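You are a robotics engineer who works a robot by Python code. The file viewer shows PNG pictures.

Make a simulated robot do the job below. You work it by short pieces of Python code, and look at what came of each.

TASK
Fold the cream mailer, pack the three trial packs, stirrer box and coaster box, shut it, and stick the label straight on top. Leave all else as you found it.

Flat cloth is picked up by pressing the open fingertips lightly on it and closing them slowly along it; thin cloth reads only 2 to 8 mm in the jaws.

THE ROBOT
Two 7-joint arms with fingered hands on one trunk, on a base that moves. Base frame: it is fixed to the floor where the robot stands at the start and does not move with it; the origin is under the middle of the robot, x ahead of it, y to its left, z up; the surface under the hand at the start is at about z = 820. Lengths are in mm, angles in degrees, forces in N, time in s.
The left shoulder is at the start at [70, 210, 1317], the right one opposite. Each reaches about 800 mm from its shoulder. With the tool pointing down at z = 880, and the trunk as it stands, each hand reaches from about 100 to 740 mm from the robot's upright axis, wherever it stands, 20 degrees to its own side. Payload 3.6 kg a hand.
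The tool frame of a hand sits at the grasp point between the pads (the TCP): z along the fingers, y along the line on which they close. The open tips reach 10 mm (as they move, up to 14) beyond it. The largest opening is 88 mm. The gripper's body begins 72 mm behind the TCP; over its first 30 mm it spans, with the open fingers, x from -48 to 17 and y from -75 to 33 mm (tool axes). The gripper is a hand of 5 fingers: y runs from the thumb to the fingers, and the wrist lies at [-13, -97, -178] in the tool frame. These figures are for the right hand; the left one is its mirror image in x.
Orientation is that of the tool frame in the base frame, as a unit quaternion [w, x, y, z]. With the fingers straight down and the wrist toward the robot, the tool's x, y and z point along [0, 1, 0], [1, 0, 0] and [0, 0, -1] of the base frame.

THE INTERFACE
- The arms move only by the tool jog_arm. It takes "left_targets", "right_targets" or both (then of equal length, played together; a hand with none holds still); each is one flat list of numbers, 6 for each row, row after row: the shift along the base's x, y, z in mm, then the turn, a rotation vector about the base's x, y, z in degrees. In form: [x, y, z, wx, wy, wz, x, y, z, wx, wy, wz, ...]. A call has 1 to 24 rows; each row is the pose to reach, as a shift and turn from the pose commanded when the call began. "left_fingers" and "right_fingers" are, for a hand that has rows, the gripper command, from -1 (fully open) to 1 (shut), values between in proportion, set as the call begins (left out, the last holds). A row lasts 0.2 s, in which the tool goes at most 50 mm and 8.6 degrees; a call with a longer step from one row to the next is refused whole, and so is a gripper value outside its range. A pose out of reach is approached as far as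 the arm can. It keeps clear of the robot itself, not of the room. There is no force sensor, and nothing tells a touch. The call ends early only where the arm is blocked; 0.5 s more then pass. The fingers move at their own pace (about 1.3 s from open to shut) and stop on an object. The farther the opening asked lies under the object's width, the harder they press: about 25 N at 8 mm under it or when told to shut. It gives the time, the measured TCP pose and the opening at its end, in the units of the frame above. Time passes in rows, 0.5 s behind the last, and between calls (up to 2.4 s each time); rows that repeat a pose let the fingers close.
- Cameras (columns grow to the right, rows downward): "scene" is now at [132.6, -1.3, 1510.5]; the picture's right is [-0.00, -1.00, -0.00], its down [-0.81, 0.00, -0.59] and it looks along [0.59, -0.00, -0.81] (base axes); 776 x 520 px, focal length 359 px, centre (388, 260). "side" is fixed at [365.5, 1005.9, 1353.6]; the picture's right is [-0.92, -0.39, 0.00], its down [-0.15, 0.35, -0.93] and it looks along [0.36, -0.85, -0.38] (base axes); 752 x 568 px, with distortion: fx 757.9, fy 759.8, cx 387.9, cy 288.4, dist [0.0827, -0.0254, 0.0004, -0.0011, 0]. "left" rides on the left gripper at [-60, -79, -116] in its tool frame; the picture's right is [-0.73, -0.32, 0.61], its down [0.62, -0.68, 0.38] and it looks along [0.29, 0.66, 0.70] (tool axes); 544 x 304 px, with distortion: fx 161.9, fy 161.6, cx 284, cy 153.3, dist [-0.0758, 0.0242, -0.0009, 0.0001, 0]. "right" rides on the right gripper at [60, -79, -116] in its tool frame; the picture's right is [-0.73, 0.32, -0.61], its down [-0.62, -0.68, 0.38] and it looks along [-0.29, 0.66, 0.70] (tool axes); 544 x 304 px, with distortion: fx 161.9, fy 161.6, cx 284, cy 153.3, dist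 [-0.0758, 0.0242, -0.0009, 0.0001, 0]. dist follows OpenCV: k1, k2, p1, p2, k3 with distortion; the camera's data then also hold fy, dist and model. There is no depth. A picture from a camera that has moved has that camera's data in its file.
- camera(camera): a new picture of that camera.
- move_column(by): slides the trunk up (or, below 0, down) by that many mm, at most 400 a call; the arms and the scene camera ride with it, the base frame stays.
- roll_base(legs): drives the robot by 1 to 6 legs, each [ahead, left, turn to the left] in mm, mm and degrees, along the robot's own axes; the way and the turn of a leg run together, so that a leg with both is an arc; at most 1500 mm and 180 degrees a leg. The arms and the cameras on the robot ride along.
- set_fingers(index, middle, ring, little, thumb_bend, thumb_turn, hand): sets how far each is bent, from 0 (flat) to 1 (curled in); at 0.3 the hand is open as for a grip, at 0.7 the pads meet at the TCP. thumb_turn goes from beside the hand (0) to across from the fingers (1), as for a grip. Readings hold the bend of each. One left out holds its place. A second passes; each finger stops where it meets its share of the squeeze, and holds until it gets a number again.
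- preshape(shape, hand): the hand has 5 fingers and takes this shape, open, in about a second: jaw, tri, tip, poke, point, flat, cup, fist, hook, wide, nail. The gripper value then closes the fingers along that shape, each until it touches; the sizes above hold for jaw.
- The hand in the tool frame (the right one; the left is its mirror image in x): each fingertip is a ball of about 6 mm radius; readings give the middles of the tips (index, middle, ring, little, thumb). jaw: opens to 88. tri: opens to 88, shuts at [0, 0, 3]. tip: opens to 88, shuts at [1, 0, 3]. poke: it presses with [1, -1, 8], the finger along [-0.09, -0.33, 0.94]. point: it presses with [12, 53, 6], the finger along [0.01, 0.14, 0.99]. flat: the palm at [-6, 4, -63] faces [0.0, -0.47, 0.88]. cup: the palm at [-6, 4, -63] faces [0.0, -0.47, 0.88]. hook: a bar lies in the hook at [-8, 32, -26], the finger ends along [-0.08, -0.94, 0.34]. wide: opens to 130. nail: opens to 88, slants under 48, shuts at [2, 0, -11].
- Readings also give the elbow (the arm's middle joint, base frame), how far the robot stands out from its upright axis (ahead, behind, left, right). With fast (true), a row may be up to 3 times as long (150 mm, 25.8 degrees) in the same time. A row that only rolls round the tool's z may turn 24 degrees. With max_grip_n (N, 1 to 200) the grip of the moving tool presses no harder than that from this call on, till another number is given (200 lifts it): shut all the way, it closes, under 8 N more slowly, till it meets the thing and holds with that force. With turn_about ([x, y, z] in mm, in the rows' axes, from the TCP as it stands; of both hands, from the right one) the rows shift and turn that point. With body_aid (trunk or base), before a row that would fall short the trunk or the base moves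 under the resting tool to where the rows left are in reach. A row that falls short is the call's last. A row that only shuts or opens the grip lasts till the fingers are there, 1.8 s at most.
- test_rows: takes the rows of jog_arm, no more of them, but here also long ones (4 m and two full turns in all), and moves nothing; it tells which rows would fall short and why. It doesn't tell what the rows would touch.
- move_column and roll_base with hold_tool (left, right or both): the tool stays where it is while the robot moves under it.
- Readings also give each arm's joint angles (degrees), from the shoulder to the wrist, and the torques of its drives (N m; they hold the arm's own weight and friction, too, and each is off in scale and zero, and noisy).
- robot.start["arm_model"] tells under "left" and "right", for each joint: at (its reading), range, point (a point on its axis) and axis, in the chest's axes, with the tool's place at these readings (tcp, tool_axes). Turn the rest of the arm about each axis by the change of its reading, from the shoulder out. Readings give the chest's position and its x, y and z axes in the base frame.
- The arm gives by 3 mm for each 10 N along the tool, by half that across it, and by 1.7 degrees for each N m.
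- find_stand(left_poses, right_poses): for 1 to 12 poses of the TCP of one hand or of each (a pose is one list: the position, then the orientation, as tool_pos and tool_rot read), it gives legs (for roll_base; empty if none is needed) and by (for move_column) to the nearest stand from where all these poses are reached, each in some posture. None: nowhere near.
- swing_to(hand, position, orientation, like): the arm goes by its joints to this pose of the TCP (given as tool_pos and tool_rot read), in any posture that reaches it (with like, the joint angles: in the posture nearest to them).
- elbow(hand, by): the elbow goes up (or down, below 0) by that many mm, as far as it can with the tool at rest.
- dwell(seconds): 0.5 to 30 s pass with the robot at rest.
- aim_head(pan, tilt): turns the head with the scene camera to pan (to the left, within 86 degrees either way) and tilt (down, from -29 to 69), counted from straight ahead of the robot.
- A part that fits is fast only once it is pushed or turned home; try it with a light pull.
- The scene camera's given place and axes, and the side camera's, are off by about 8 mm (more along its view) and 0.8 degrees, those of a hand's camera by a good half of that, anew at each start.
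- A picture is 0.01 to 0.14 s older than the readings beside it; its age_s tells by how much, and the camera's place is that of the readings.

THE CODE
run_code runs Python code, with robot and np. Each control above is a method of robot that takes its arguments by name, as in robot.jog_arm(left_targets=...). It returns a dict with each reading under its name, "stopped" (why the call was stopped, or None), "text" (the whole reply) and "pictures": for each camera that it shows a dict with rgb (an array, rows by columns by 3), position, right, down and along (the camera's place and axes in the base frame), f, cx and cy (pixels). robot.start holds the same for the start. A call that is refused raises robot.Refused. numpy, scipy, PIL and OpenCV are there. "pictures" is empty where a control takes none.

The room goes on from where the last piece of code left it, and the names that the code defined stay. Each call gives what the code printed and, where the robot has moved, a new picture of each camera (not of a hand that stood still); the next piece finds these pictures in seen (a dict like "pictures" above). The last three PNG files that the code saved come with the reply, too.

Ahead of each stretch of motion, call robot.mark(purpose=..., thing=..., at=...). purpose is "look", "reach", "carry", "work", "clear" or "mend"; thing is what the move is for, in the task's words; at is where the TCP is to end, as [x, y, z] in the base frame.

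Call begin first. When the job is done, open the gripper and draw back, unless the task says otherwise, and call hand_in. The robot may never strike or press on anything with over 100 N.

Request:
begin()

```text
The code runs in /workdir/runs/start0.
t: 0.0
left_tool_pos: [517.8, 152.8, 922.0]
left_tool_rot: [-0.001, 0.707, 0.707, 0.0]
left_width: 87.6
left_shape: jaw
left_bend: [0.3, 0.3, 0.3, 0.3, 0.3, 0.97]
left_fingertips: [[-5.2, 49.1, 1.7], [8.1, 50.8, 3.3], [22.7, 49.7, 0.4], [36.0, 48.0, -17.1], [-0.3, -49.3, 1.3]]
left_joint angles: [14.0, 19.1, -25.8, 104.0, 6.0, -75.0, 29.7]
left_joint torques: [9.1, 0.51, 1.74, 4.38, -0.24, 0.55, 0.16]
left_elbow: [166.6, 300.2, 1037.5]
right_tool_pos: [459.7, -340.3, 972.5]
right_tool_rot: [-0.001, 0.707, 0.707, 0.0]
right_width: 87.5
right_shape: jaw
right_bend: [0.3, 0.3, 0.3, 0.3, 0.3, 0.97]
right_fingertips: [[4.8, 48.8, 1.8], [-9.3, 50.0, 3.3], [-22.7, 50.3, -0.2], [-36.2, 48.4, -16.0], [0.1, -50.0, 0.6]]
right_joint angles: [-4.4, 46.8, -1.3, 116.7, 34.9, -68.2, 21.6]
right_joint torques: [5.91, 7.24, 4.57, 3.41, -0.11, 0.51, 0.03]
right_elbow: [82.6, -434.2, 1105.9]
trunk travel left (down, up): [-853.0, 87.0]
robot x, y, heading: [-0.1, 5.1, -0.0]
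stands out: [583.0, 267.0, 368.0, 510.0]
chest position: [2.1, -2.0, 1316.3]
chest axes: [[1.0, 0.0, -0.0019], [0.0, 1.0, 0.0007], [0.0019, -0.0007, 1.0]]
head pan, tilt: [-0.1, 53.7]
at 0 s; pictures: scene, right, left, side
```

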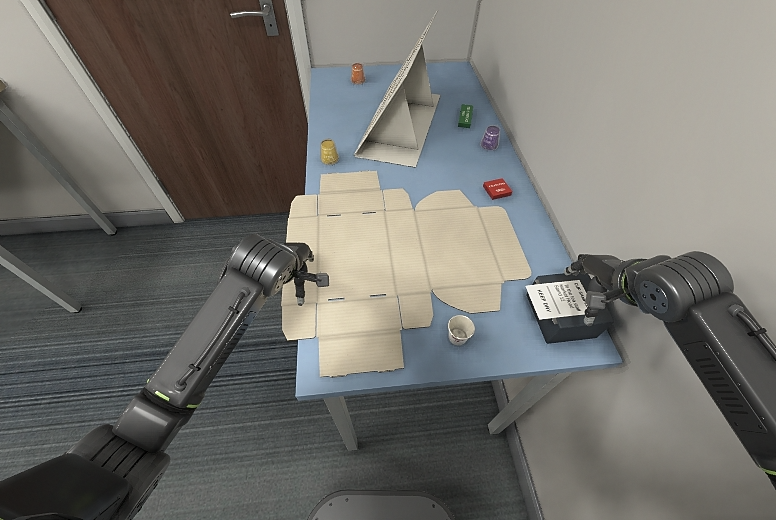

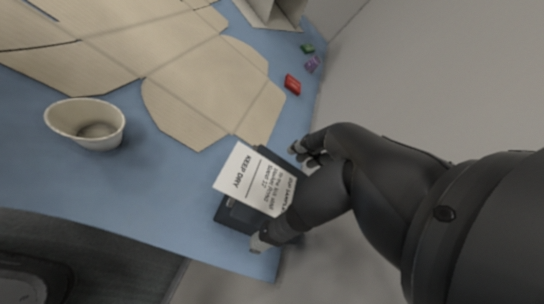

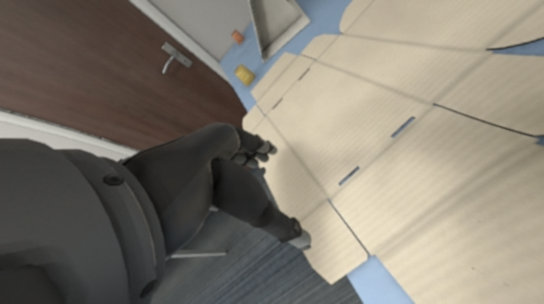

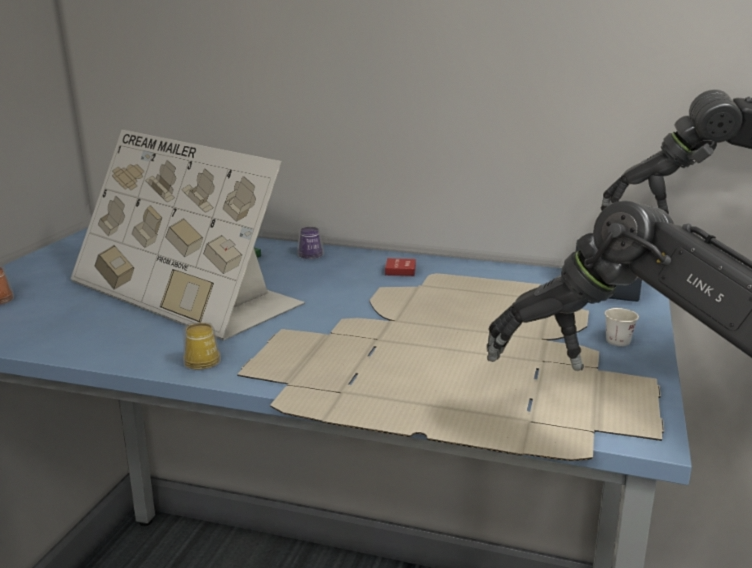

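```python
import numpy as np, cv2
from PIL import Image
print(robot.start.keys())
P=robot.start['pictures']
for k,v in P.items():
    print(k,{a:(b if a!='rgb' else b.shape) for a,b in v.items()})
def zoom(pic,box,s,name):
    im=Image.fromarray(pic['rgb']).crop(box)
    im=im.resize((int(im.width*s),int(im.height*s)),Image.LANCZOS); im.save(name)
zoom(P['side'],(60,115,310,345),5,'a.png')
zoom(P['scene'],(270,0,640,410),3,'b.png')
print(robot.start['arm_model'])
print([m for m in dir(robot) if not m.startswith('_')])
```

```text
dict_keys(['stopped', 'text', 't', 'left_tool_pos', 'left_tool_rot', 'left_width', 'left_shape', 'left_bend', 'left_fingertips', 'left_joint angles', 'left_joint torques', 'left_elbow', 'right_tool_pos', 'right_tool_rot', 'right_width', 'right_shape', 'right_bend', 'right_fingertips', 'right_joint angles', 'right_joint torques', 'right_elbow', 'trunk travel left (down, up)', 'robot x, y, heading', 'stands out', 'chest position', 'chest axes', 'head pan, tilt', 'pictures', 'arm_model'])
scene {'position': array([ 1.3260e+02, -1.3000e+00,  1.5105e+03]), 'right': array([-2.1e-03, -1.0e+00, -7.0e-04]), 'down': array([-0.8067,  0.0021, -0.5909]), 'along': array([ 5.909e-01, -6.000e-04, -8.067e-01]), 'f': 359.1, 'cx': 388.0, 'cy': 260.0, 'age_s': 0.121, 'rgb': (520, 776, 3)}
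right {'position': array([ 380.6, -281.6, 1088.9]), 'right': array([ 0.3239, -0.7269,  0.6056]), 'down': array([-0.6811, -0.6234, -0.3839]), 'along': array([ 0.6565, -0.2881, -0.6971]), 'f': 161.9, 'cx': 284.0, 'cy': 153.3, 'fy': 161.6, 'dist': array([-0.0758,  0.0242, -0.0009,  0.0001,  0.    ]), 'model': 'radial', 'age_s': 0.097, 'rgb': (304, 544, 3)}
left {'position': array([ 439.3,   92.3, 1038.6]), 'right': array([-0.3247, -0.7239, -0.6087]), 'down': array([-0.6799,  0.6259, -0.3818]), 'along': array([ 0.6575,  0.29  , -0.6955]), 'f': 161.9, 'cx': 284.0, 'cy': 153.3, 'fy': 161.6, 'dist': array([-0.0758,  0.0242, -0.0009,  0.0001,  0.    ]), 'model': 'radial', 'age_s': 0.091, 'rgb': (304, 544, 3)}
side {'position': array([ 365.5, 1005.9, 1353.6]), 'right': array([-0.9202, -0.3914,  0.    ]), 'down': array([-0.1483,  0.3485, -0.9255]), 'along': array([ 0.3623, -0.8516, -0.3788]), 'f': 757.9, 'cx': 387.9, 'cy': 288.4, 'fy': 759.8, 'dist': array([ 0.0827, -0.0254,  0.0004, -0.0011,  0.    ]), 'model': 'radial', 'age_s': 0.118, 'rgb': (568, 752, 3)}
{'left': {'at': [13.99, 19.12, -25.77, 104.02, 6.02, -75.01, 29.65], 'range': [[-66.0, 170.0], [-23.0, 147.0], [-147.0, 147.0], [2.0, 144.0], [-164.0, 164.0], [-81.0, 81.0], [-172.0, 172.0]], 'point': [[67.5, 143.3, 0.2], [67.5, 211.3, 0.1], [88.7, 241.3, -84.2], [164.6, 299.6, -278.7], [254.4, 261.4, -275.9], [417.8, 166.8, -216.3], [451.0, 166.8, -260.1]], 'axis': [[0.0, -1.0, 0.0007], [0.9699, 0.0002, 0.2437], [-0.2302, -0.3269, 0.9166], [-0.3497, -0.8512, -0.3914], [-0.8253, 0.4776, -0.3012], [-0.3942, -0.8693, -0.2982], [-0.604, 0.0005, 0.797]], 'slides': [False, False, False, False, False, False, False], 'tcp': [515.2, 154.1, -393.8], 'tool_axes': [[-0.0001, 1.0, -0.0008], [1.0, 0.0001, 0.0027], [0.0027, -0.0008, -1.0]]},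 'right': {'at': [-4.39, 46.81, -1.31, 116.74, 34.9, -68.21, 21.6], 'range': [[-66.0, 170.0], [-23.0, 147.0], [-147.0, 147.0], [2.0, 144.0], [-164.0, 164.0], [-81.0, 81.0], [-172.0, 172.0]], 'point': [[67.5, -141.4, 0.4], [67.5, -209.3, 0.4], [62.8, -276.5, -62.3], [80.8, -432.7, -211.4], [177.5, -419.6, -209.4], [358.2, -351.8, -164.8], [391.4, -351.9, -208.6]], 'axis': [[0.0, -1.0, 0.0007], [-0.9972, 0.0001, 0.0747], [-0.0511, -0.7296, -0.682], [0.0772, -0.6837, 0.7257], [0.9123, 0.3421, 0.2253], [0.2935, -0.9295, 0.2232], [0.604, -0.0006, -0.797]], 'slides': [False, False, False, False, False, False, False], 'tcp': [455.5, -339.4, -342.3], 'tool_axes': [[-0.0002, 1.0, -0.0009], [1.0, 0.0002, 0.0028], [0.0028, -0.0009, -1.0]]}}
['Refused', 'start']
at 0 s; pictures: a.png, b.png
```

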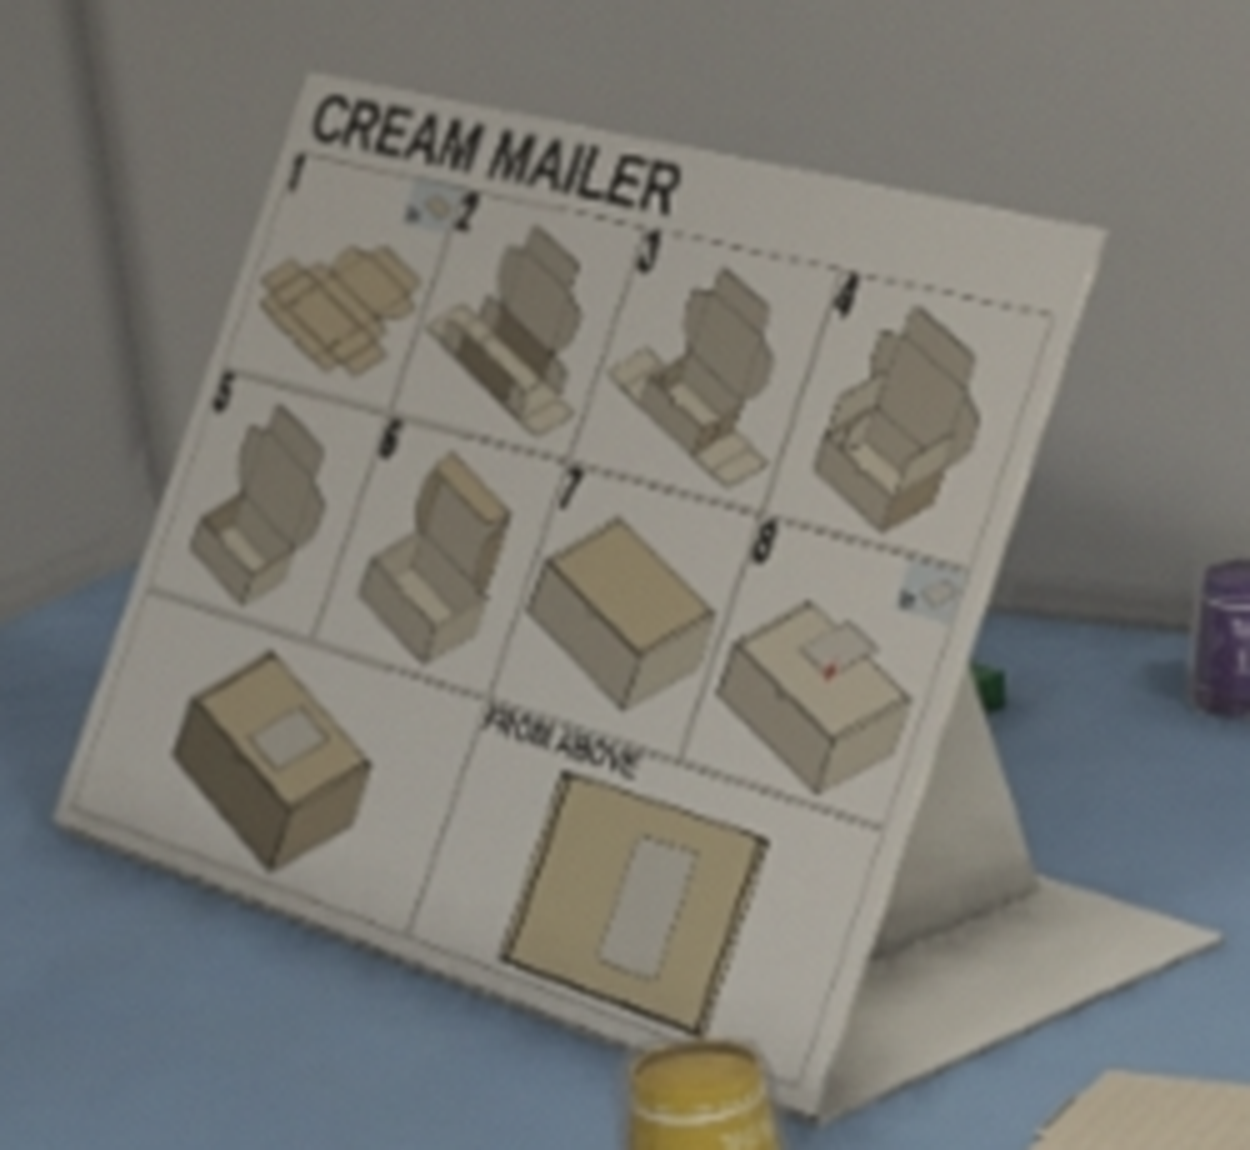

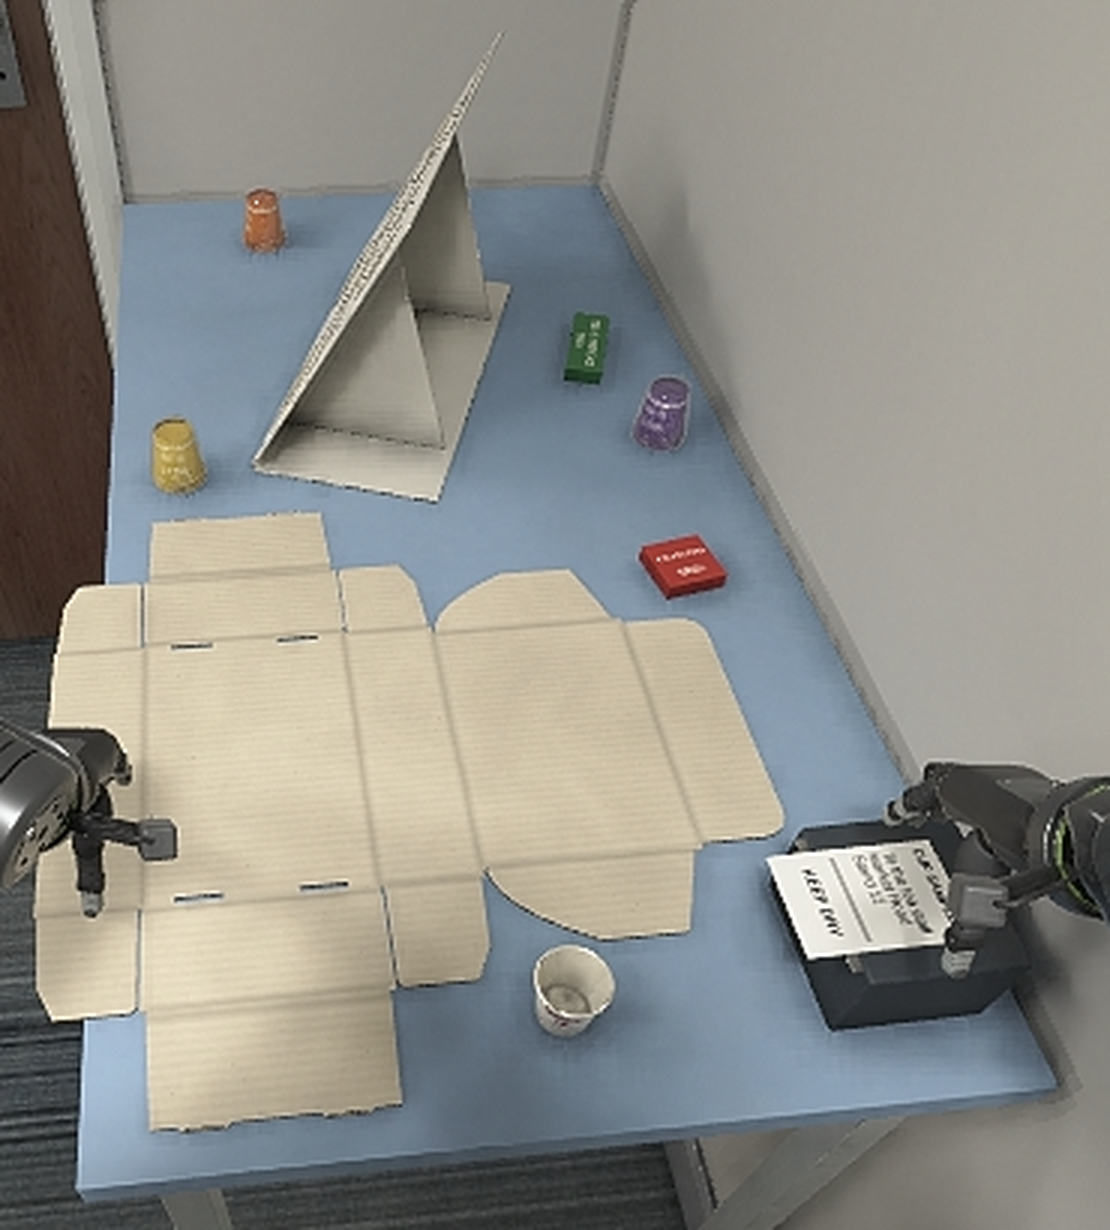

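```python
from PIL import ImageDraw
from scipy.spatial.transform import Rotation as Rot
def KD(p):
    K=np.array([[p['f'],0,p['cx']],[0,p.get('fy',p['f']),p['cy']],[0,0,1.]])
    return K,np.array(p.get('dist',np.zeros(5)),float)
def camR(p):
    R=np.array([p['right'],p['down'],p['along']],float)
    u,s,vt=np.linalg.svd(R); return u@vt
def proj(p,X):
    X=np.atleast_2d(np.array(X,float)); K,D=KD(p)
    Y=(X-p['position'])@camR(p).T
    x=Y[:,0]/Y[:,2]; y=Y[:,1]/Y[:,2]; r2=x*x+y*y
    k=1+D[0]*r2+D[1]*r2**2+D[4]*r2**3
    xd=x*k+2*D[2]*x*y+D[3]*(r2+2*x*x); yd=y*k+D[2]*(r2+2*y*y)+2*D[3]*x*y
    uv=np.c_[K[0,0]*xd+K[0,2],K[1,1]*yd+K[1,2]]
    uv[Y[:,2]<=0]=-1e4
    return uv
def ray(p,uv):
    K,D=KD(p); uv=np.atleast_2d(np.array(uv,float))
    n=cv2.undistortPointsIter(uv.reshape(-1,1,2),K,D,None,None,(3,100,1e-9)).reshape(-1,2)
    d=np.c_[n,np.ones(len(n))]@camR(p)
    return d/np.linalg.norm(d,axis=1,keepdims=True)
def onz(p,uv,z):
    d=ray(p,uv); t=(z-p['position'][2])/d[:,2]
    return p['position']+d*t[:,None]
def tri(obs):
    A=np.zeros((3,3));b=np.zeros(3)
    for p,uv in obs:
        d=ray(p,uv)[0]; M=np.eye(3)-np.outer(d,d); A+=M; b+=M@p['position']
    X=np.linalg.solve(A,b)
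    return X,[np.round(proj(p,X)[0]-np.array(uv),1) for p,uv in obs]
def ortho(p,x0,x1,y0,y1,z,s,name=None,grid=50):
    # picture: up=+x, left=+y
    H=int((x1-x0)*s);W=int((y1-y0)*s)
    xs=x1-np.arange(H)/s; ys=y1-np.arange(W)/s
    X=np.stack([np.repeat(xs,W),np.tile(ys,H),np.full(H*W,z)],1)
    uv=proj(p,X).reshape(H,W,2).astype(np.float32)
    im=cv2.remap(p['rgb'],uv[...,0],uv[...,1],cv2.INTER_CUBIC)
    I=Image.fromarray(im); d=ImageDraw.Draw(I)
    if grid:
        for x in np.arange(np.ceil(x0/grid)*grid,x1,grid):
            for y in np.arange(np.ceil(y0/grid)*grid,y1,grid):
                u,v=(y1-y)*s,(x1-x)*s
                d.line([u-3,v,u+3,v],fill=(255,0,0)); d.line([u,v-3,u,v+3],fill=(255,0,0))
            d.text((2,(x1-x)*s-5),str(int(x)),fill=(255,255,0))
        for y in np.arange(np.ceil(y0/grid)*grid,y1,grid):
            d.text(((y1-y)*s-8,2),str(int(y)),fill=(255,255,0))
    if name: I.save(name)
    return I
def zoom(pic,box,s,name,tick=10,pts=None):
    x0,y0,x1,y1=box
    M=np.array([[1/s,0,x0],[0,1/s,y0]],np.float32)
    im=cv2.warpAffine(pic['rgb'],M,(int((x1-x0)*s),int((y1-y0)*s)),flags=cv2.INTER_CUBIC|cv2.WARP_INVERSE_MAP)
    I=Image.fromarray(im); d=ImageDraw.Draw(I)
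    if tick:
        for u in range(int(np.ceil(x0/tick)*tick),x1,tick):
            d.line([(u-x0)*s,0,(u-x0)*s,6],fill=(255,255,0)); 
            if s*tick>=30 or (u//tick)%2==0: d.text(((u-x0)*s-8,7),str(u),fill=(255,255,0))
        for v in range(int(np.ceil(y0/tick)*tick),y1,tick):
            d.line([0,(v-y0)*s,6,(v-y0)*s],fill=(255,255,0)); d.text((8,(v-y0)*s-5),str(v),fill=(255,255,0))
    if pts is not None:
        for u,v in proj(pic,pts):
            a,b=(u-x0)*s,(v-y0)*s
            d.ellipse([a-2,b-2,a+2,b+2],outline=(255,0,0),fill=(255,0,0))
    if name: I.save(name)
    return I
ortho(P['scene'],300,900,-450,250,820,1.8,'a.png')
ortho(P['side'],300,900,-450,250,820,1.8,'b.png')
ortho(P['scene'],250,1750,-500,300,820,0.8,'c.png',100)
```

```text
at 0 s; pictures: a.png, b.png, c.png
```

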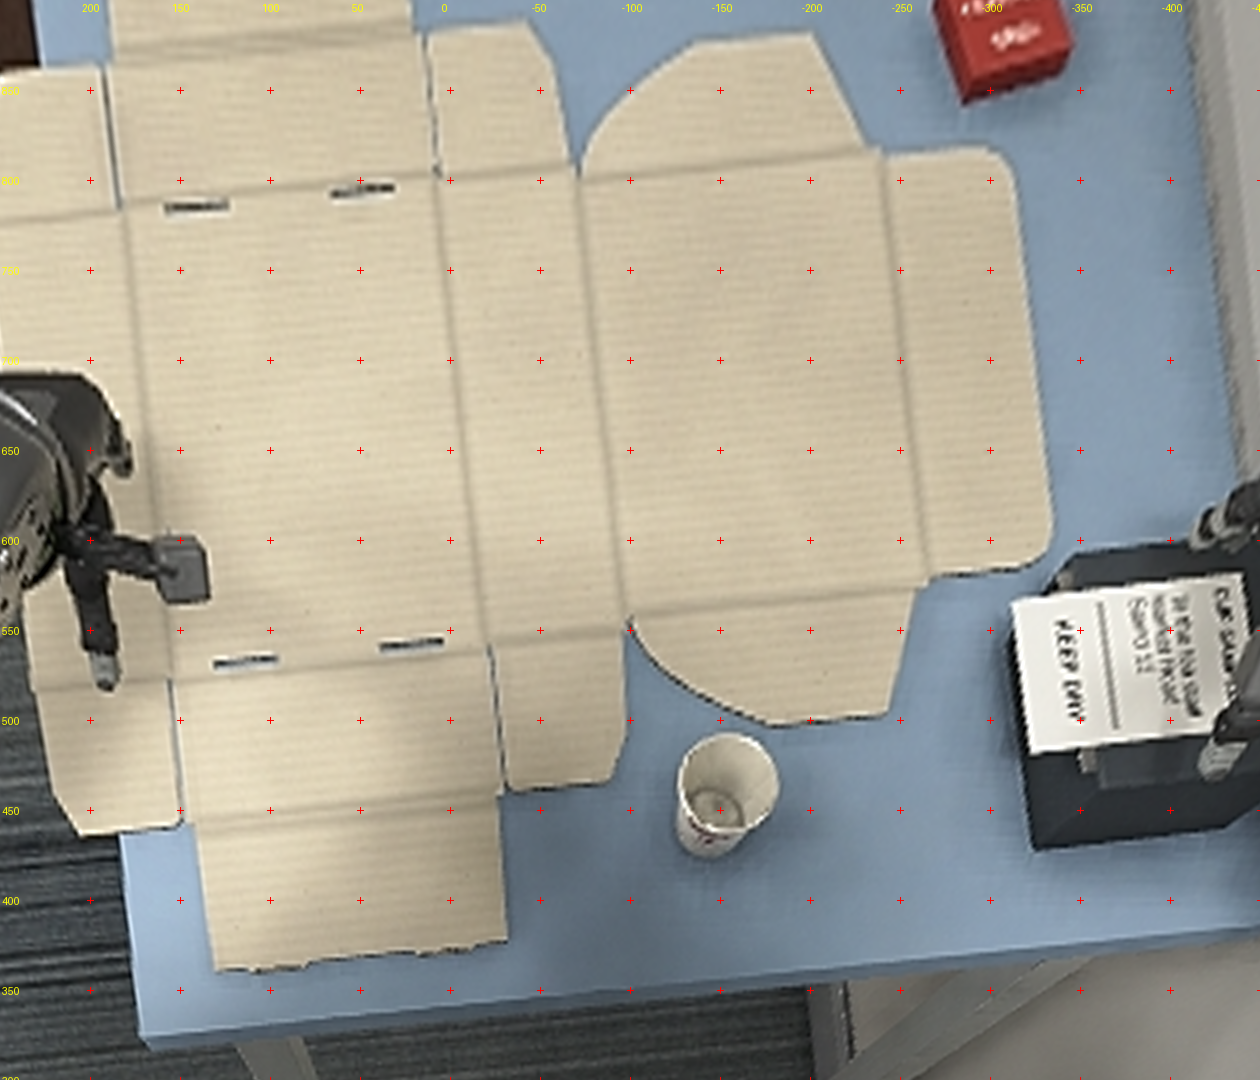

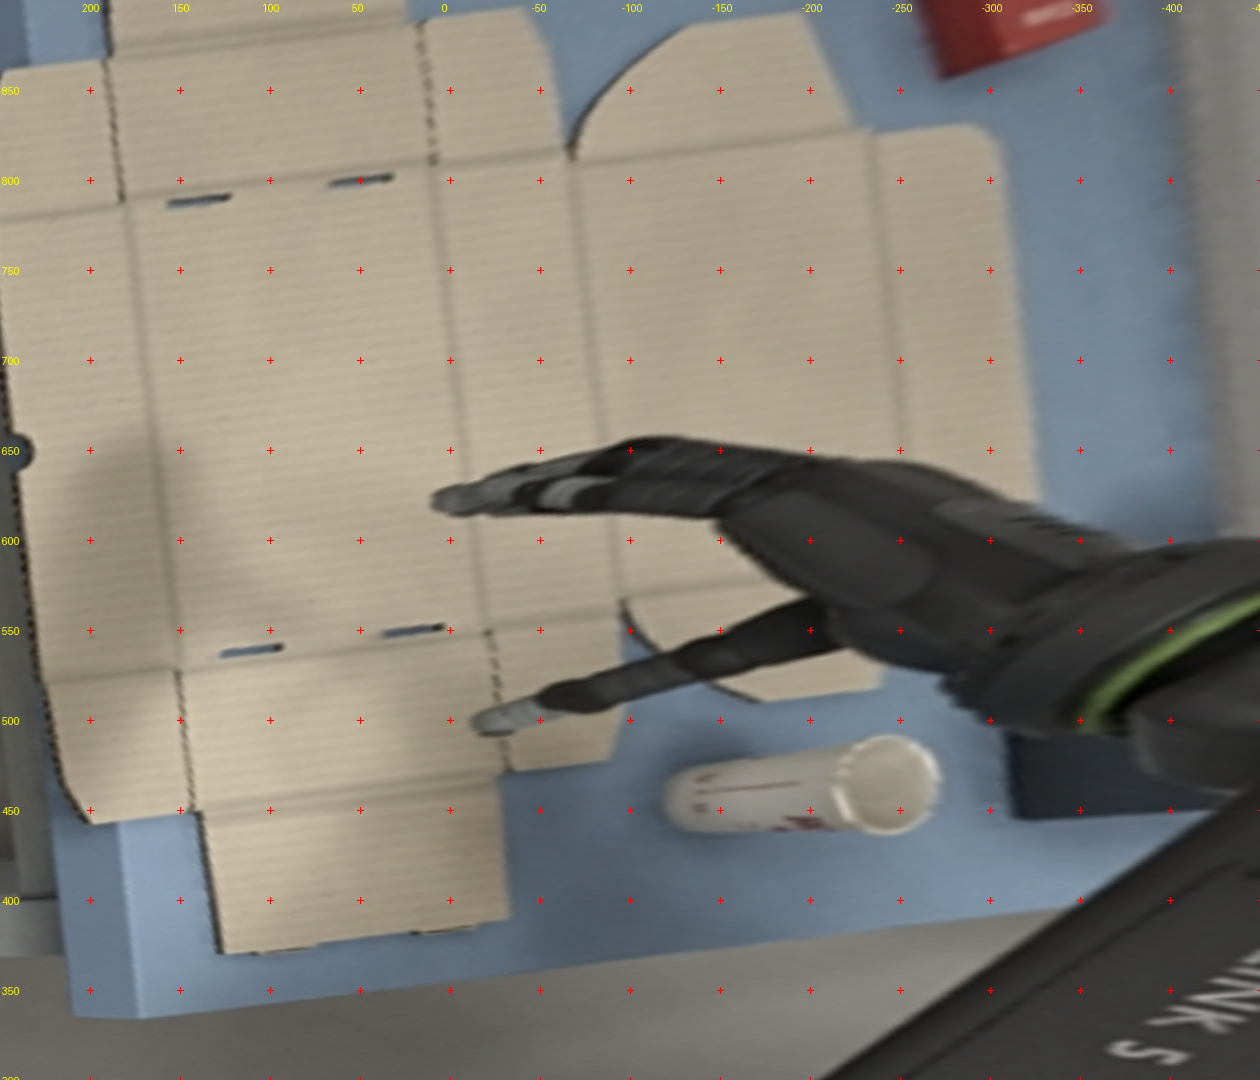

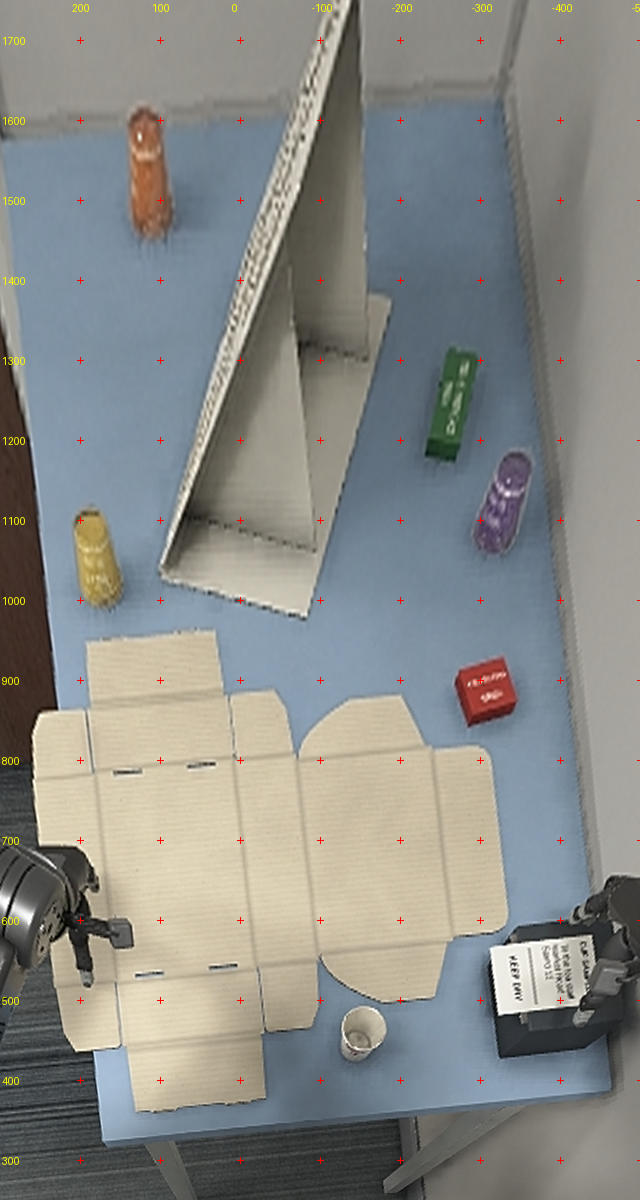

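```python
P0={k:dict(v) for k,v in P.items()}
zoom(P0['side'],(220,250,690,490),3,'a.png',tick=20)
zoom(P0['right'],(130,80,350,290),5,'b.png')
robot.mark(purpose="look",thing="floor in front of the table",at=[517.8,152.8,922.0])
r=robot.aim_head(pan=62,tilt=45)
print(r['text'])
```

```text
t: 1.7
left_tool_pos: [517.9, 153.1, 921.9]
left_tool_rot: [-0.001, 0.707, 0.707, 0.001]
left_width: 87.6
left_shape: jaw
left_bend: [0.3, 0.3, 0.3, 0.3, 0.3, 0.97]
left_fingertips: [[-5.2, 49.1, 1.7], [8.1, 50.8, 3.3], [22.7, 49.7, 0.4], [36.0, 48.0, -17.1], [-0.3, -49.3, 1.3]]
left_joint angles: [14.0, 19.1, -25.8, 104.0, 6.0, -75.0, 29.6]
left_joint torques: [8.85, 0.2, 1.73, 4.3, -0.25, 0.55, 0.16]
left_elbow: [166.6, 300.2, 1037.5]
right_tool_pos: [459.8, -339.9, 972.7]
right_tool_rot: [-0.002, 0.707, 0.707, 0.0]
right_width: 87.5
right_shape: jaw
right_bend: [0.3, 0.3, 0.3, 0.3, 0.3, 0.97]
right_fingertips: [[4.8, 48.8, 1.8], [-9.3, 50.0, 3.3], [-22.7, 50.3, -0.2], [-36.2, 48.4, -16.0], [0.1, -50.0, 0.6]]
right_joint angles: [-4.3, 46.8, -1.4, 116.7, 35.0, -68.3, 21.6]
right_joint torques: [5.77, 7.39, 4.56, 3.51, -0.11, 0.5, 0.01]
right_elbow: [85.5, -431.5, 1105.0]
trunk travel left (down, up): [-853.0, 87.0]
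robot x, y, heading: [-0.1, 5.1, -0.0]
stands out: [583.0, 267.0, 368.0, 510.0]
chest position: [2.1, -1.9, 1316.3]
chest axes: [[1.0, 0.0, -0.0019], [0.0, 1.0, 0.0007], [0.0019, -0.0007, 1.0]]
head pan, tilt: [62.1, 45.0]
at 2 s; pictures: scene, side, a.png, b.png
```

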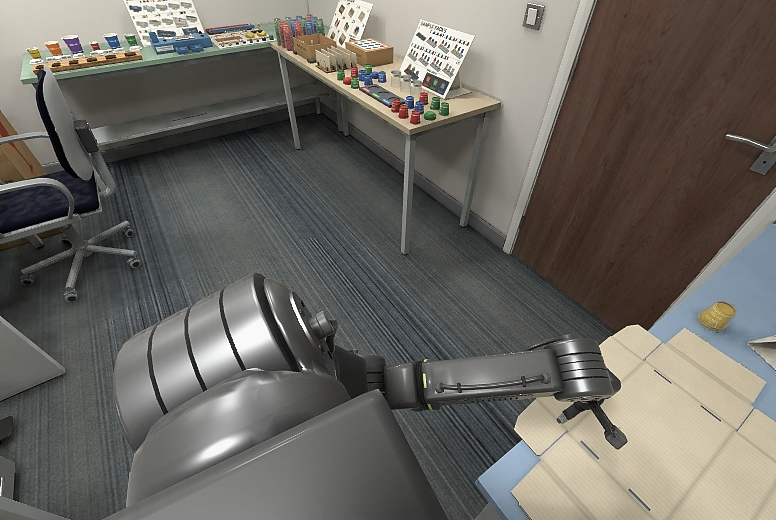

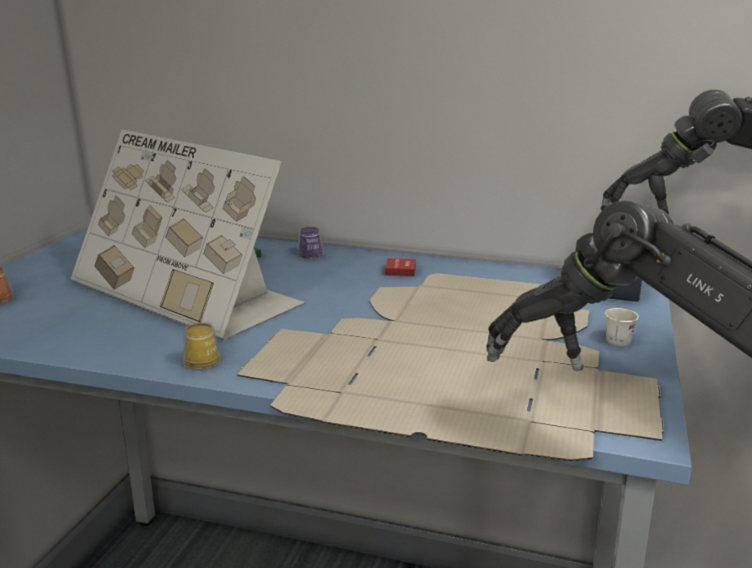

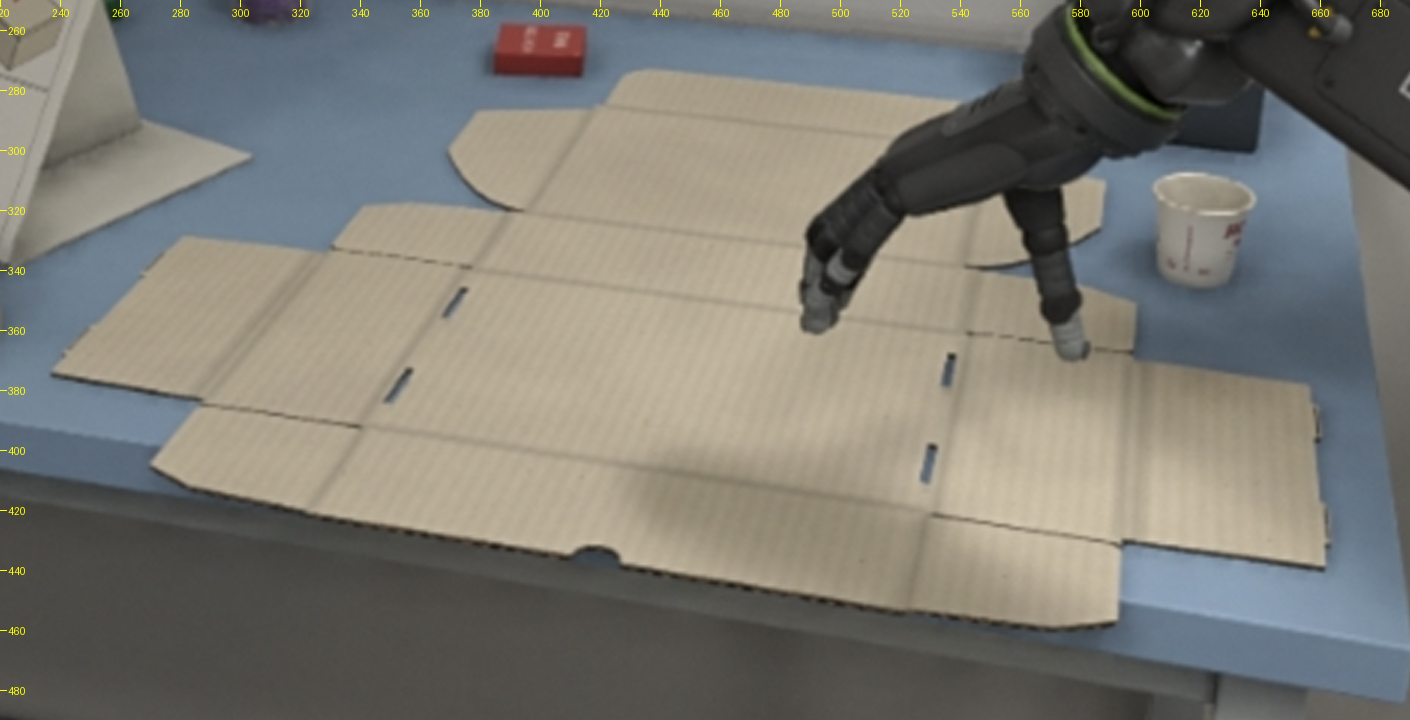

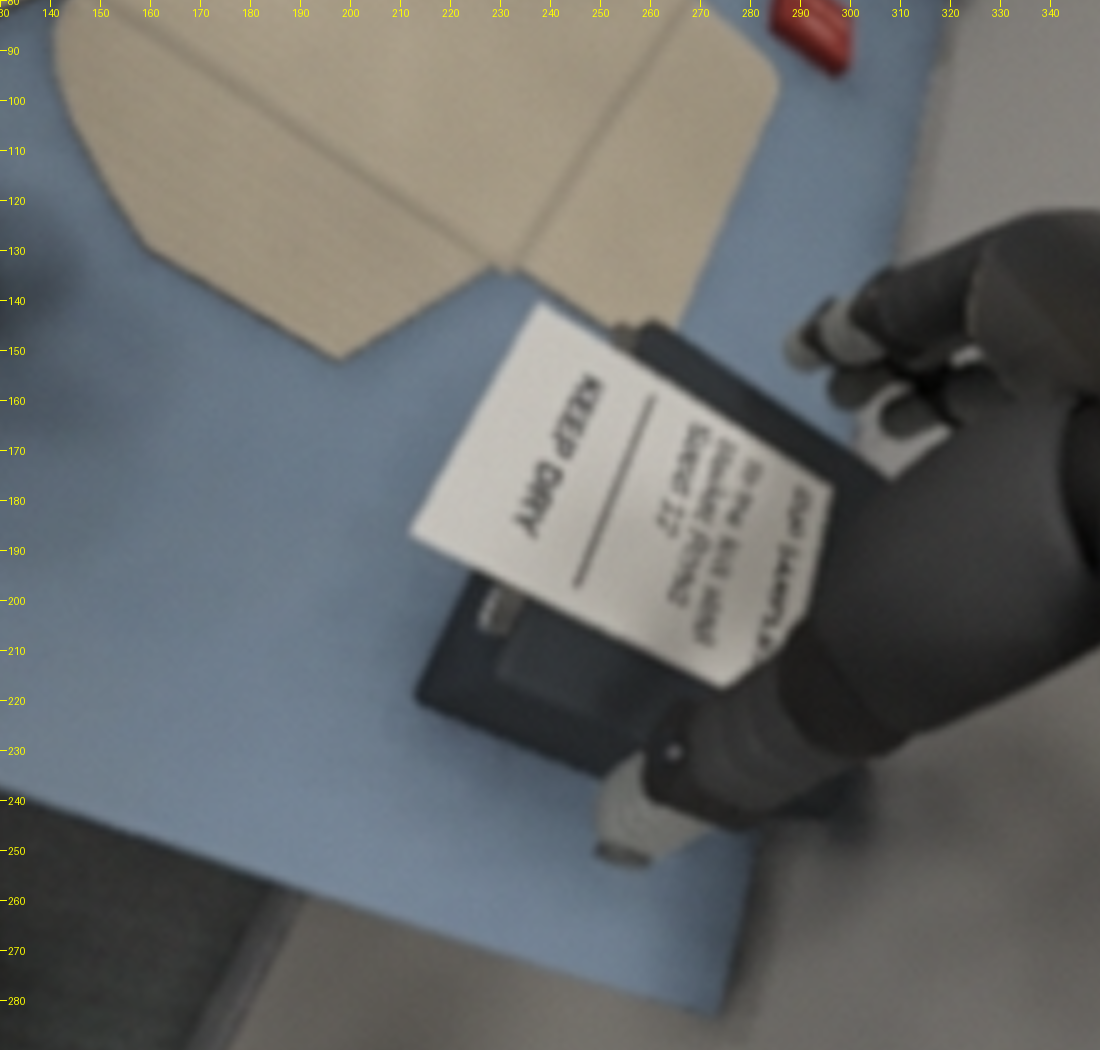

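```python
S1=dict(seen['scene'])
ortho(S1,-900,1900,-500,2300,0,0.4,'a.png',200)
class Fr:
    def __init__(s,x,y,h): s.x,s.y,s.h=x,y,h
    @property
    def R(s): return Rot.from_euler('z',s.h,degrees=True).as_matrix()
    def w(s,p): return np.array(p,float)@s.R.T+np.array([s.x,s.y,0])
    def l(s,p): return (np.array(p,float)-np.array([s.x,s.y,0]))@s.R
    def cam(s,p):
        q=dict(p); q['position']=s.l(p['position'])
        for k in('right','down','along'): q[k]=np.array(p[k])@s.R
        return q
    def __repr__(s): return f'Fr({s.x:.1f},{s.y:.1f},{s.h:.2f})'
B=Fr(663,80,-84.2)
ortho(B.cam(P0['scene']),-200,440,-330,330,823,2,'b.png',50)
ortho(B.cam(P0['left']),-200,440,-330,330,823,2,'c.png',50)
```

```text
at 2 s; pictures: a.png, b.png, c.png
```

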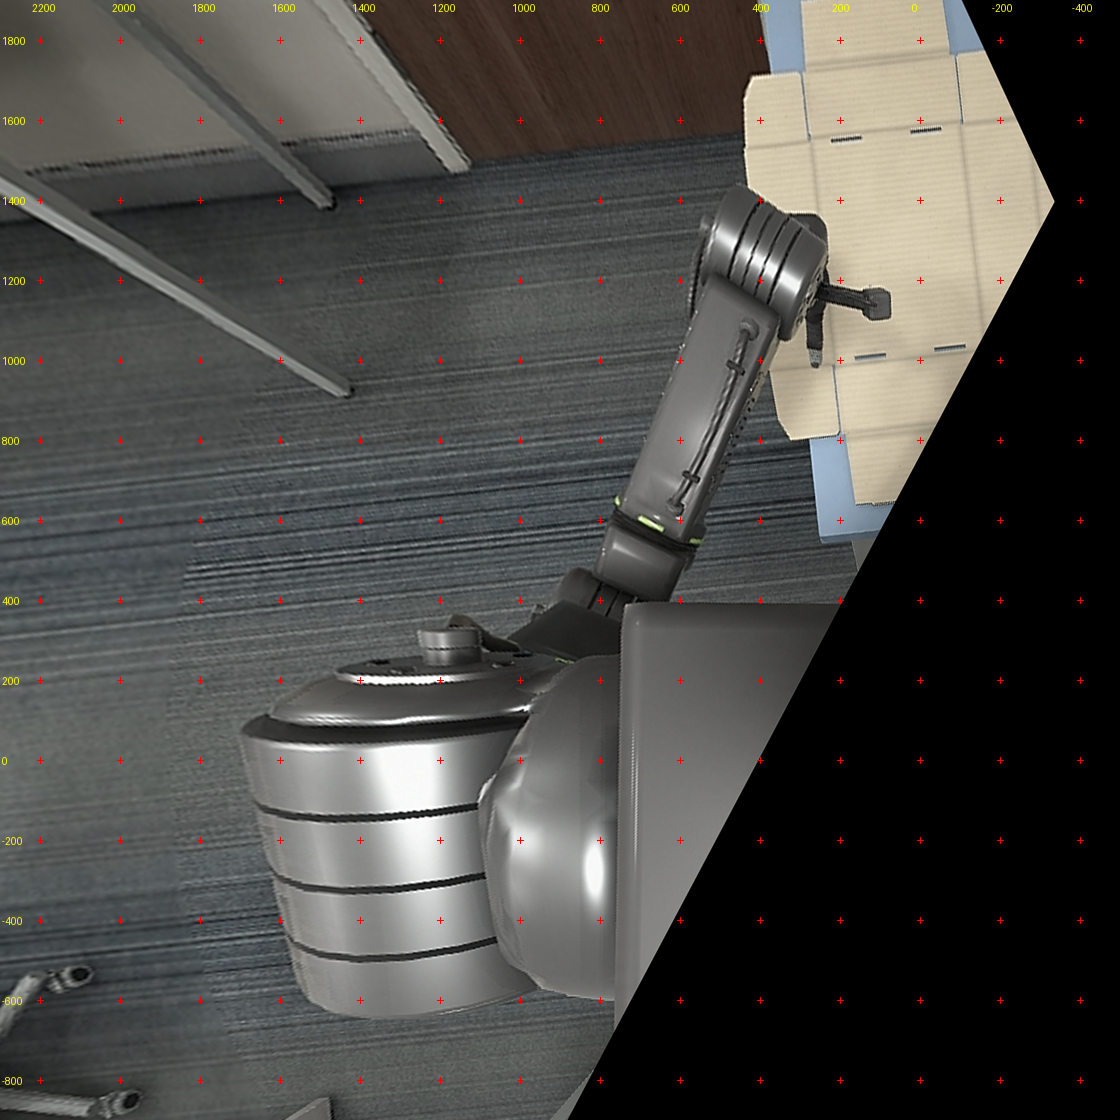

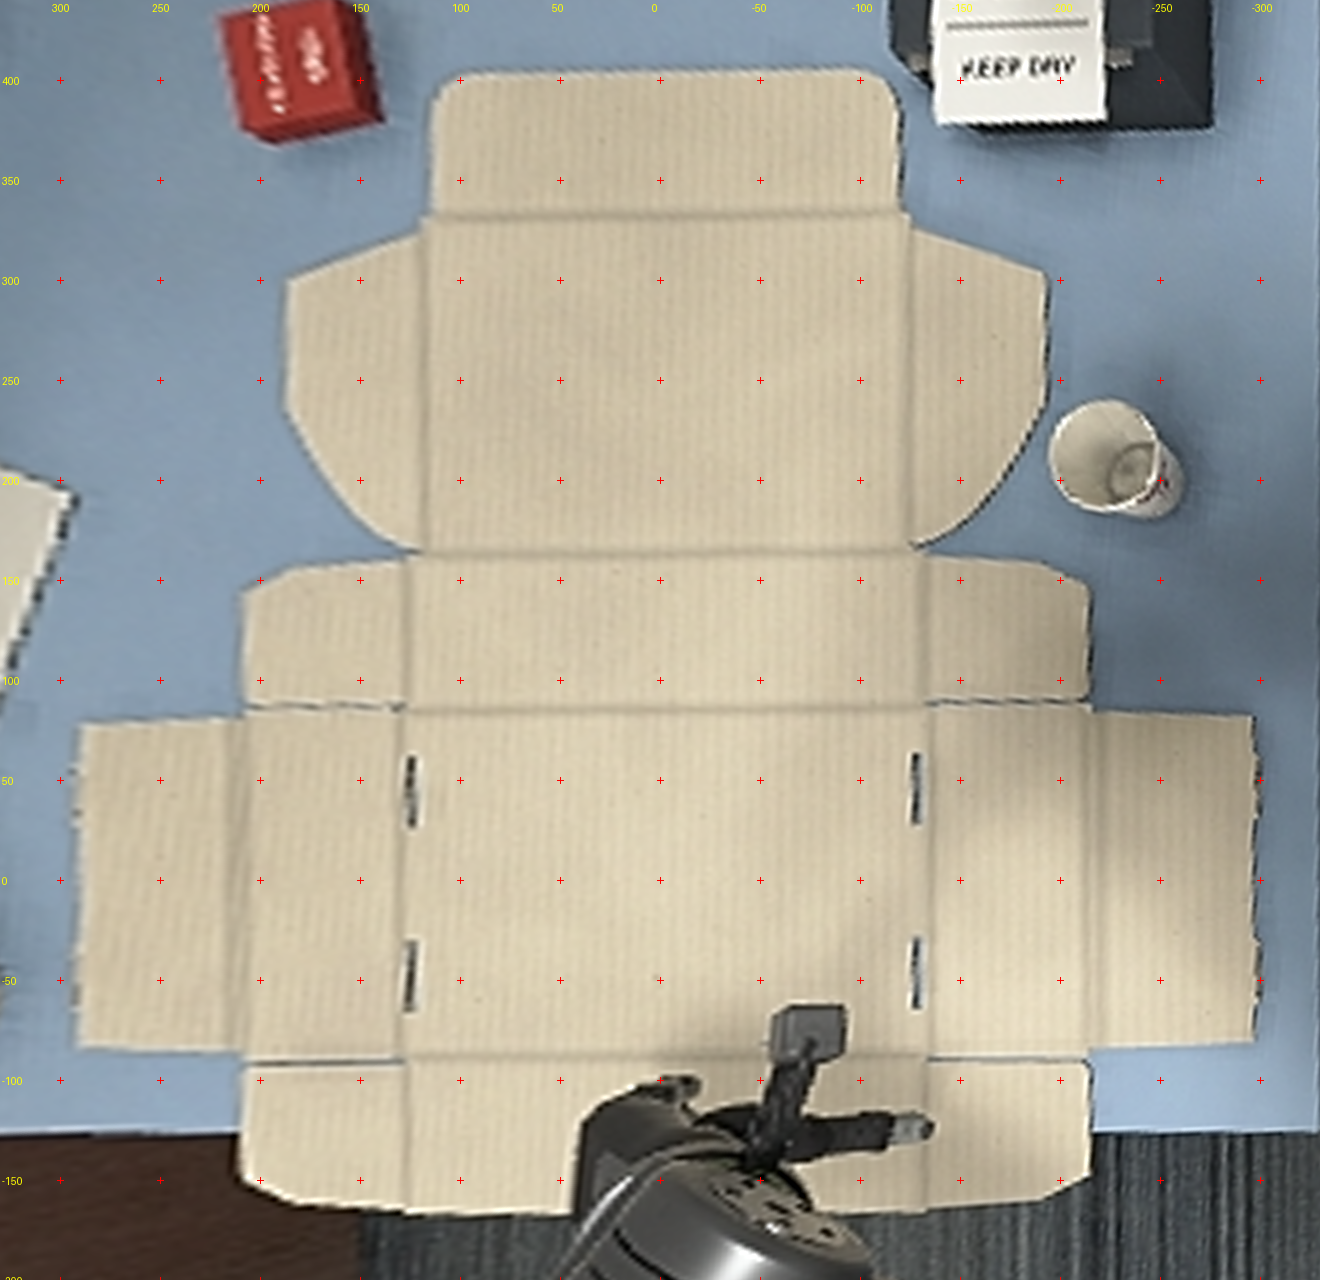

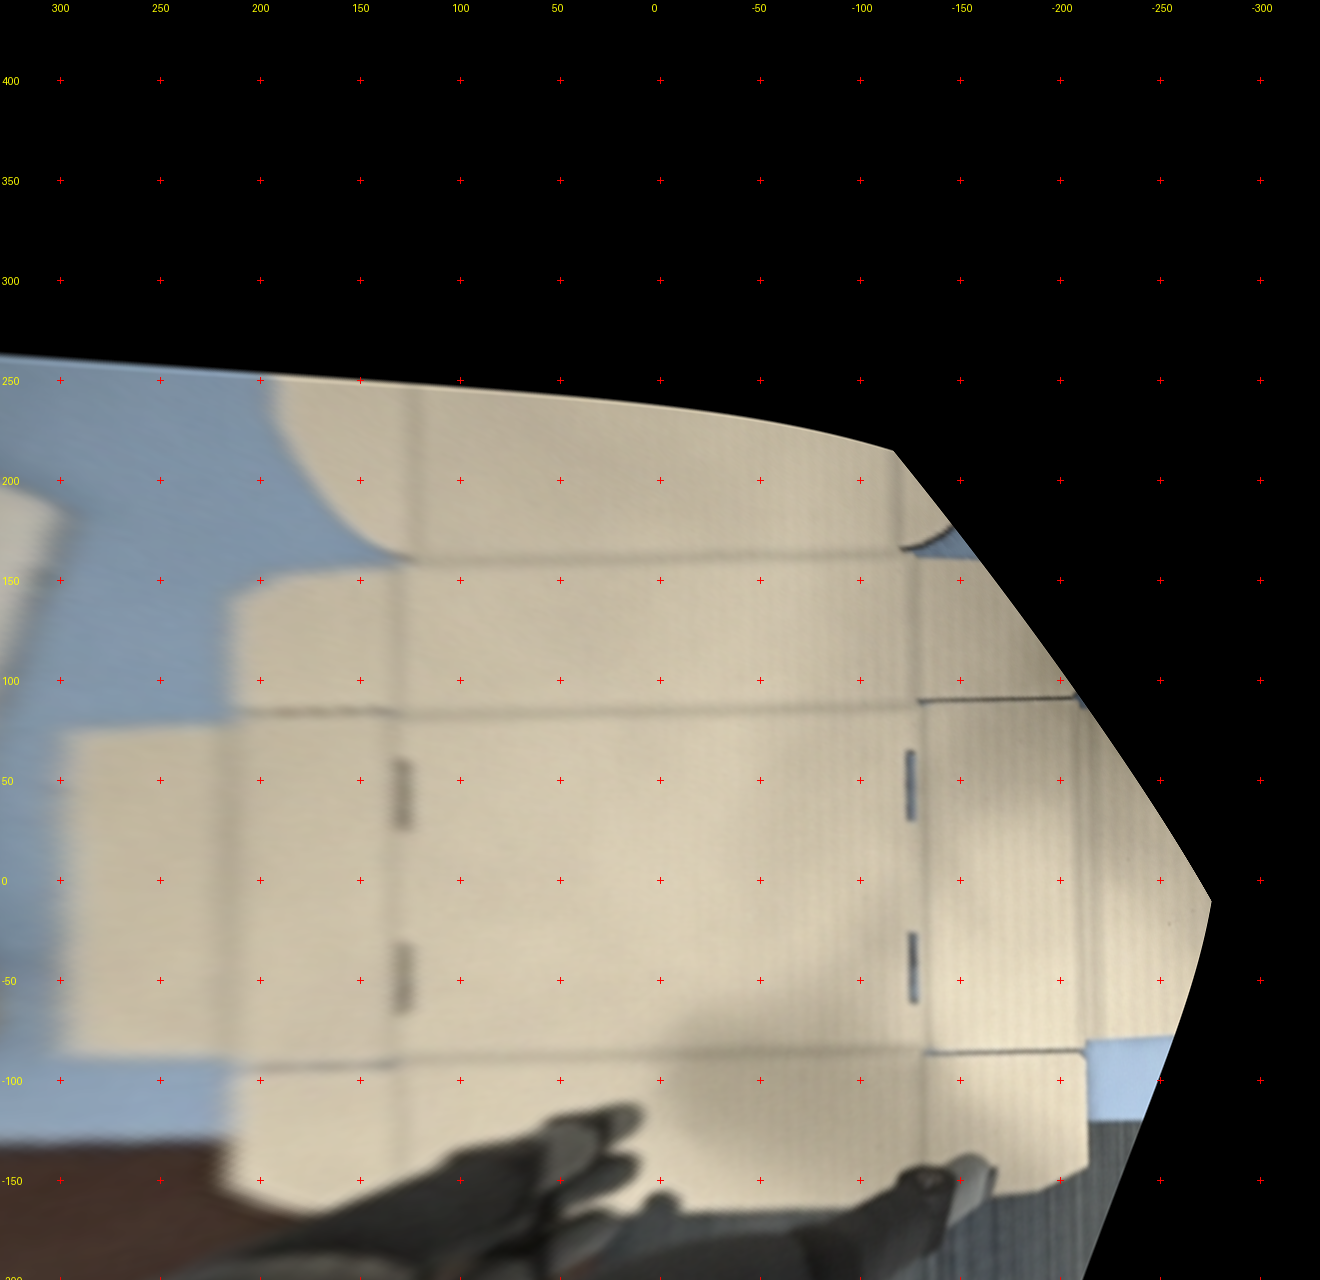

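```python
def q2R(q): return Rot.from_quat([q[1],q[2],q[3],q[0]]).as_matrix()
def R2q(R):
    q=Rot.from_matrix(R).as_quat(); return [float(q[3]),float(q[0]),float(q[1]),float(q[2])]
def plane(p,O,a,b,ra,rb,s,name=None,grid=20):
    # picture right = a, picture down = b
    W=int((ra[1]-ra[0])*s);H=int((rb[1]-rb[0])*s)
    A=ra[0]+np.arange(W)/s;Bv=rb[0]+np.arange(H)/s
    X=np.array(O)+np.tile(A,H)[:,None]*np.array(a)+np.repeat(Bv,W)[:,None]*np.array(b)
    uv=proj(p,X).reshape(H,W,2).astype(np.float32)
    I=Image.fromarray(cv2.remap(p['rgb'],uv[...,0],uv[...,1],cv2.INTER_CUBIC)); d=ImageDraw.Draw(I)
    if grid:
        for x in np.arange(np.ceil(ra[0]/grid)*grid,ra[1],grid):
            for y in np.arange(np.ceil(rb[0]/grid)*grid,rb[1],grid):
                u,v=(x-ra[0])*s,(y-rb[0])*s
                d.line([u-3,v,u+3,v],fill=(255,0,0)); d.line([u,v-3,u,v+3],fill=(255,0,0))
            d.text(((x-ra[0])*s-8,2),str(int(x)),fill=(255,255,0))
        for y in np.arange(np.ceil(rb[0]/grid)*grid,rb[1],grid): d.text((2,(y-rb[0])*s-5),str(int(y)),fill=(255,255,0))
    if name: I.save(name)
    return I
st=robot.start
RL=q2R(st['left_tool_rot']);pL=np.array(st['left_tool_pos'])
pb=dict(P0['side']); pb['rgb']=np.clip((P0['side']['rgb']/255.)**0.6*255,0,255).astype(np.uint8)
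plane(pb,pL,RL[:,1],RL[:,2],(-200,90),(-260,30),3.5,'a.png')
tipsL=pL+np.array(st['left_fingertips'])@RL.T
RR=q2R(st['right_tool_rot']);pR=np.array(st['right_tool_pos'])
tipsR=pR+np.array(st['right_fingertips'])@RR.T
I1=zoom(P0['scene'],(260,230,340,320),7,None,pts=tipsL)
I2=zoom(P0['scene'],(555,245,635,335),7,None,pts=tipsR)
def cat(ims,name,vert=False):
    if vert:
        I=Image.new('RGB',(max(i.width for i in ims),sum(i.height for i in ims)));o=0
        for i in ims: I.paste(i,(0,o)); o+=i.height
    else:
        I=Image.new('RGB',(sum(i.width for i in ims),max(i.height for i in ims)));o=0
        for i in ims: I.paste(i,(o,0)); o+=i.width
    I.save(name)
cat([I1,I2],'b.png')
cat([zoom(P0['side'],(475,300,595,380),5,None,pts=tipsL),zoom(P0['left'],(215,125,335,265),5,None,pts=tipsL)],'c.png')
```

```text
at 2 s; pictures: a.png, b.png, c.png
```

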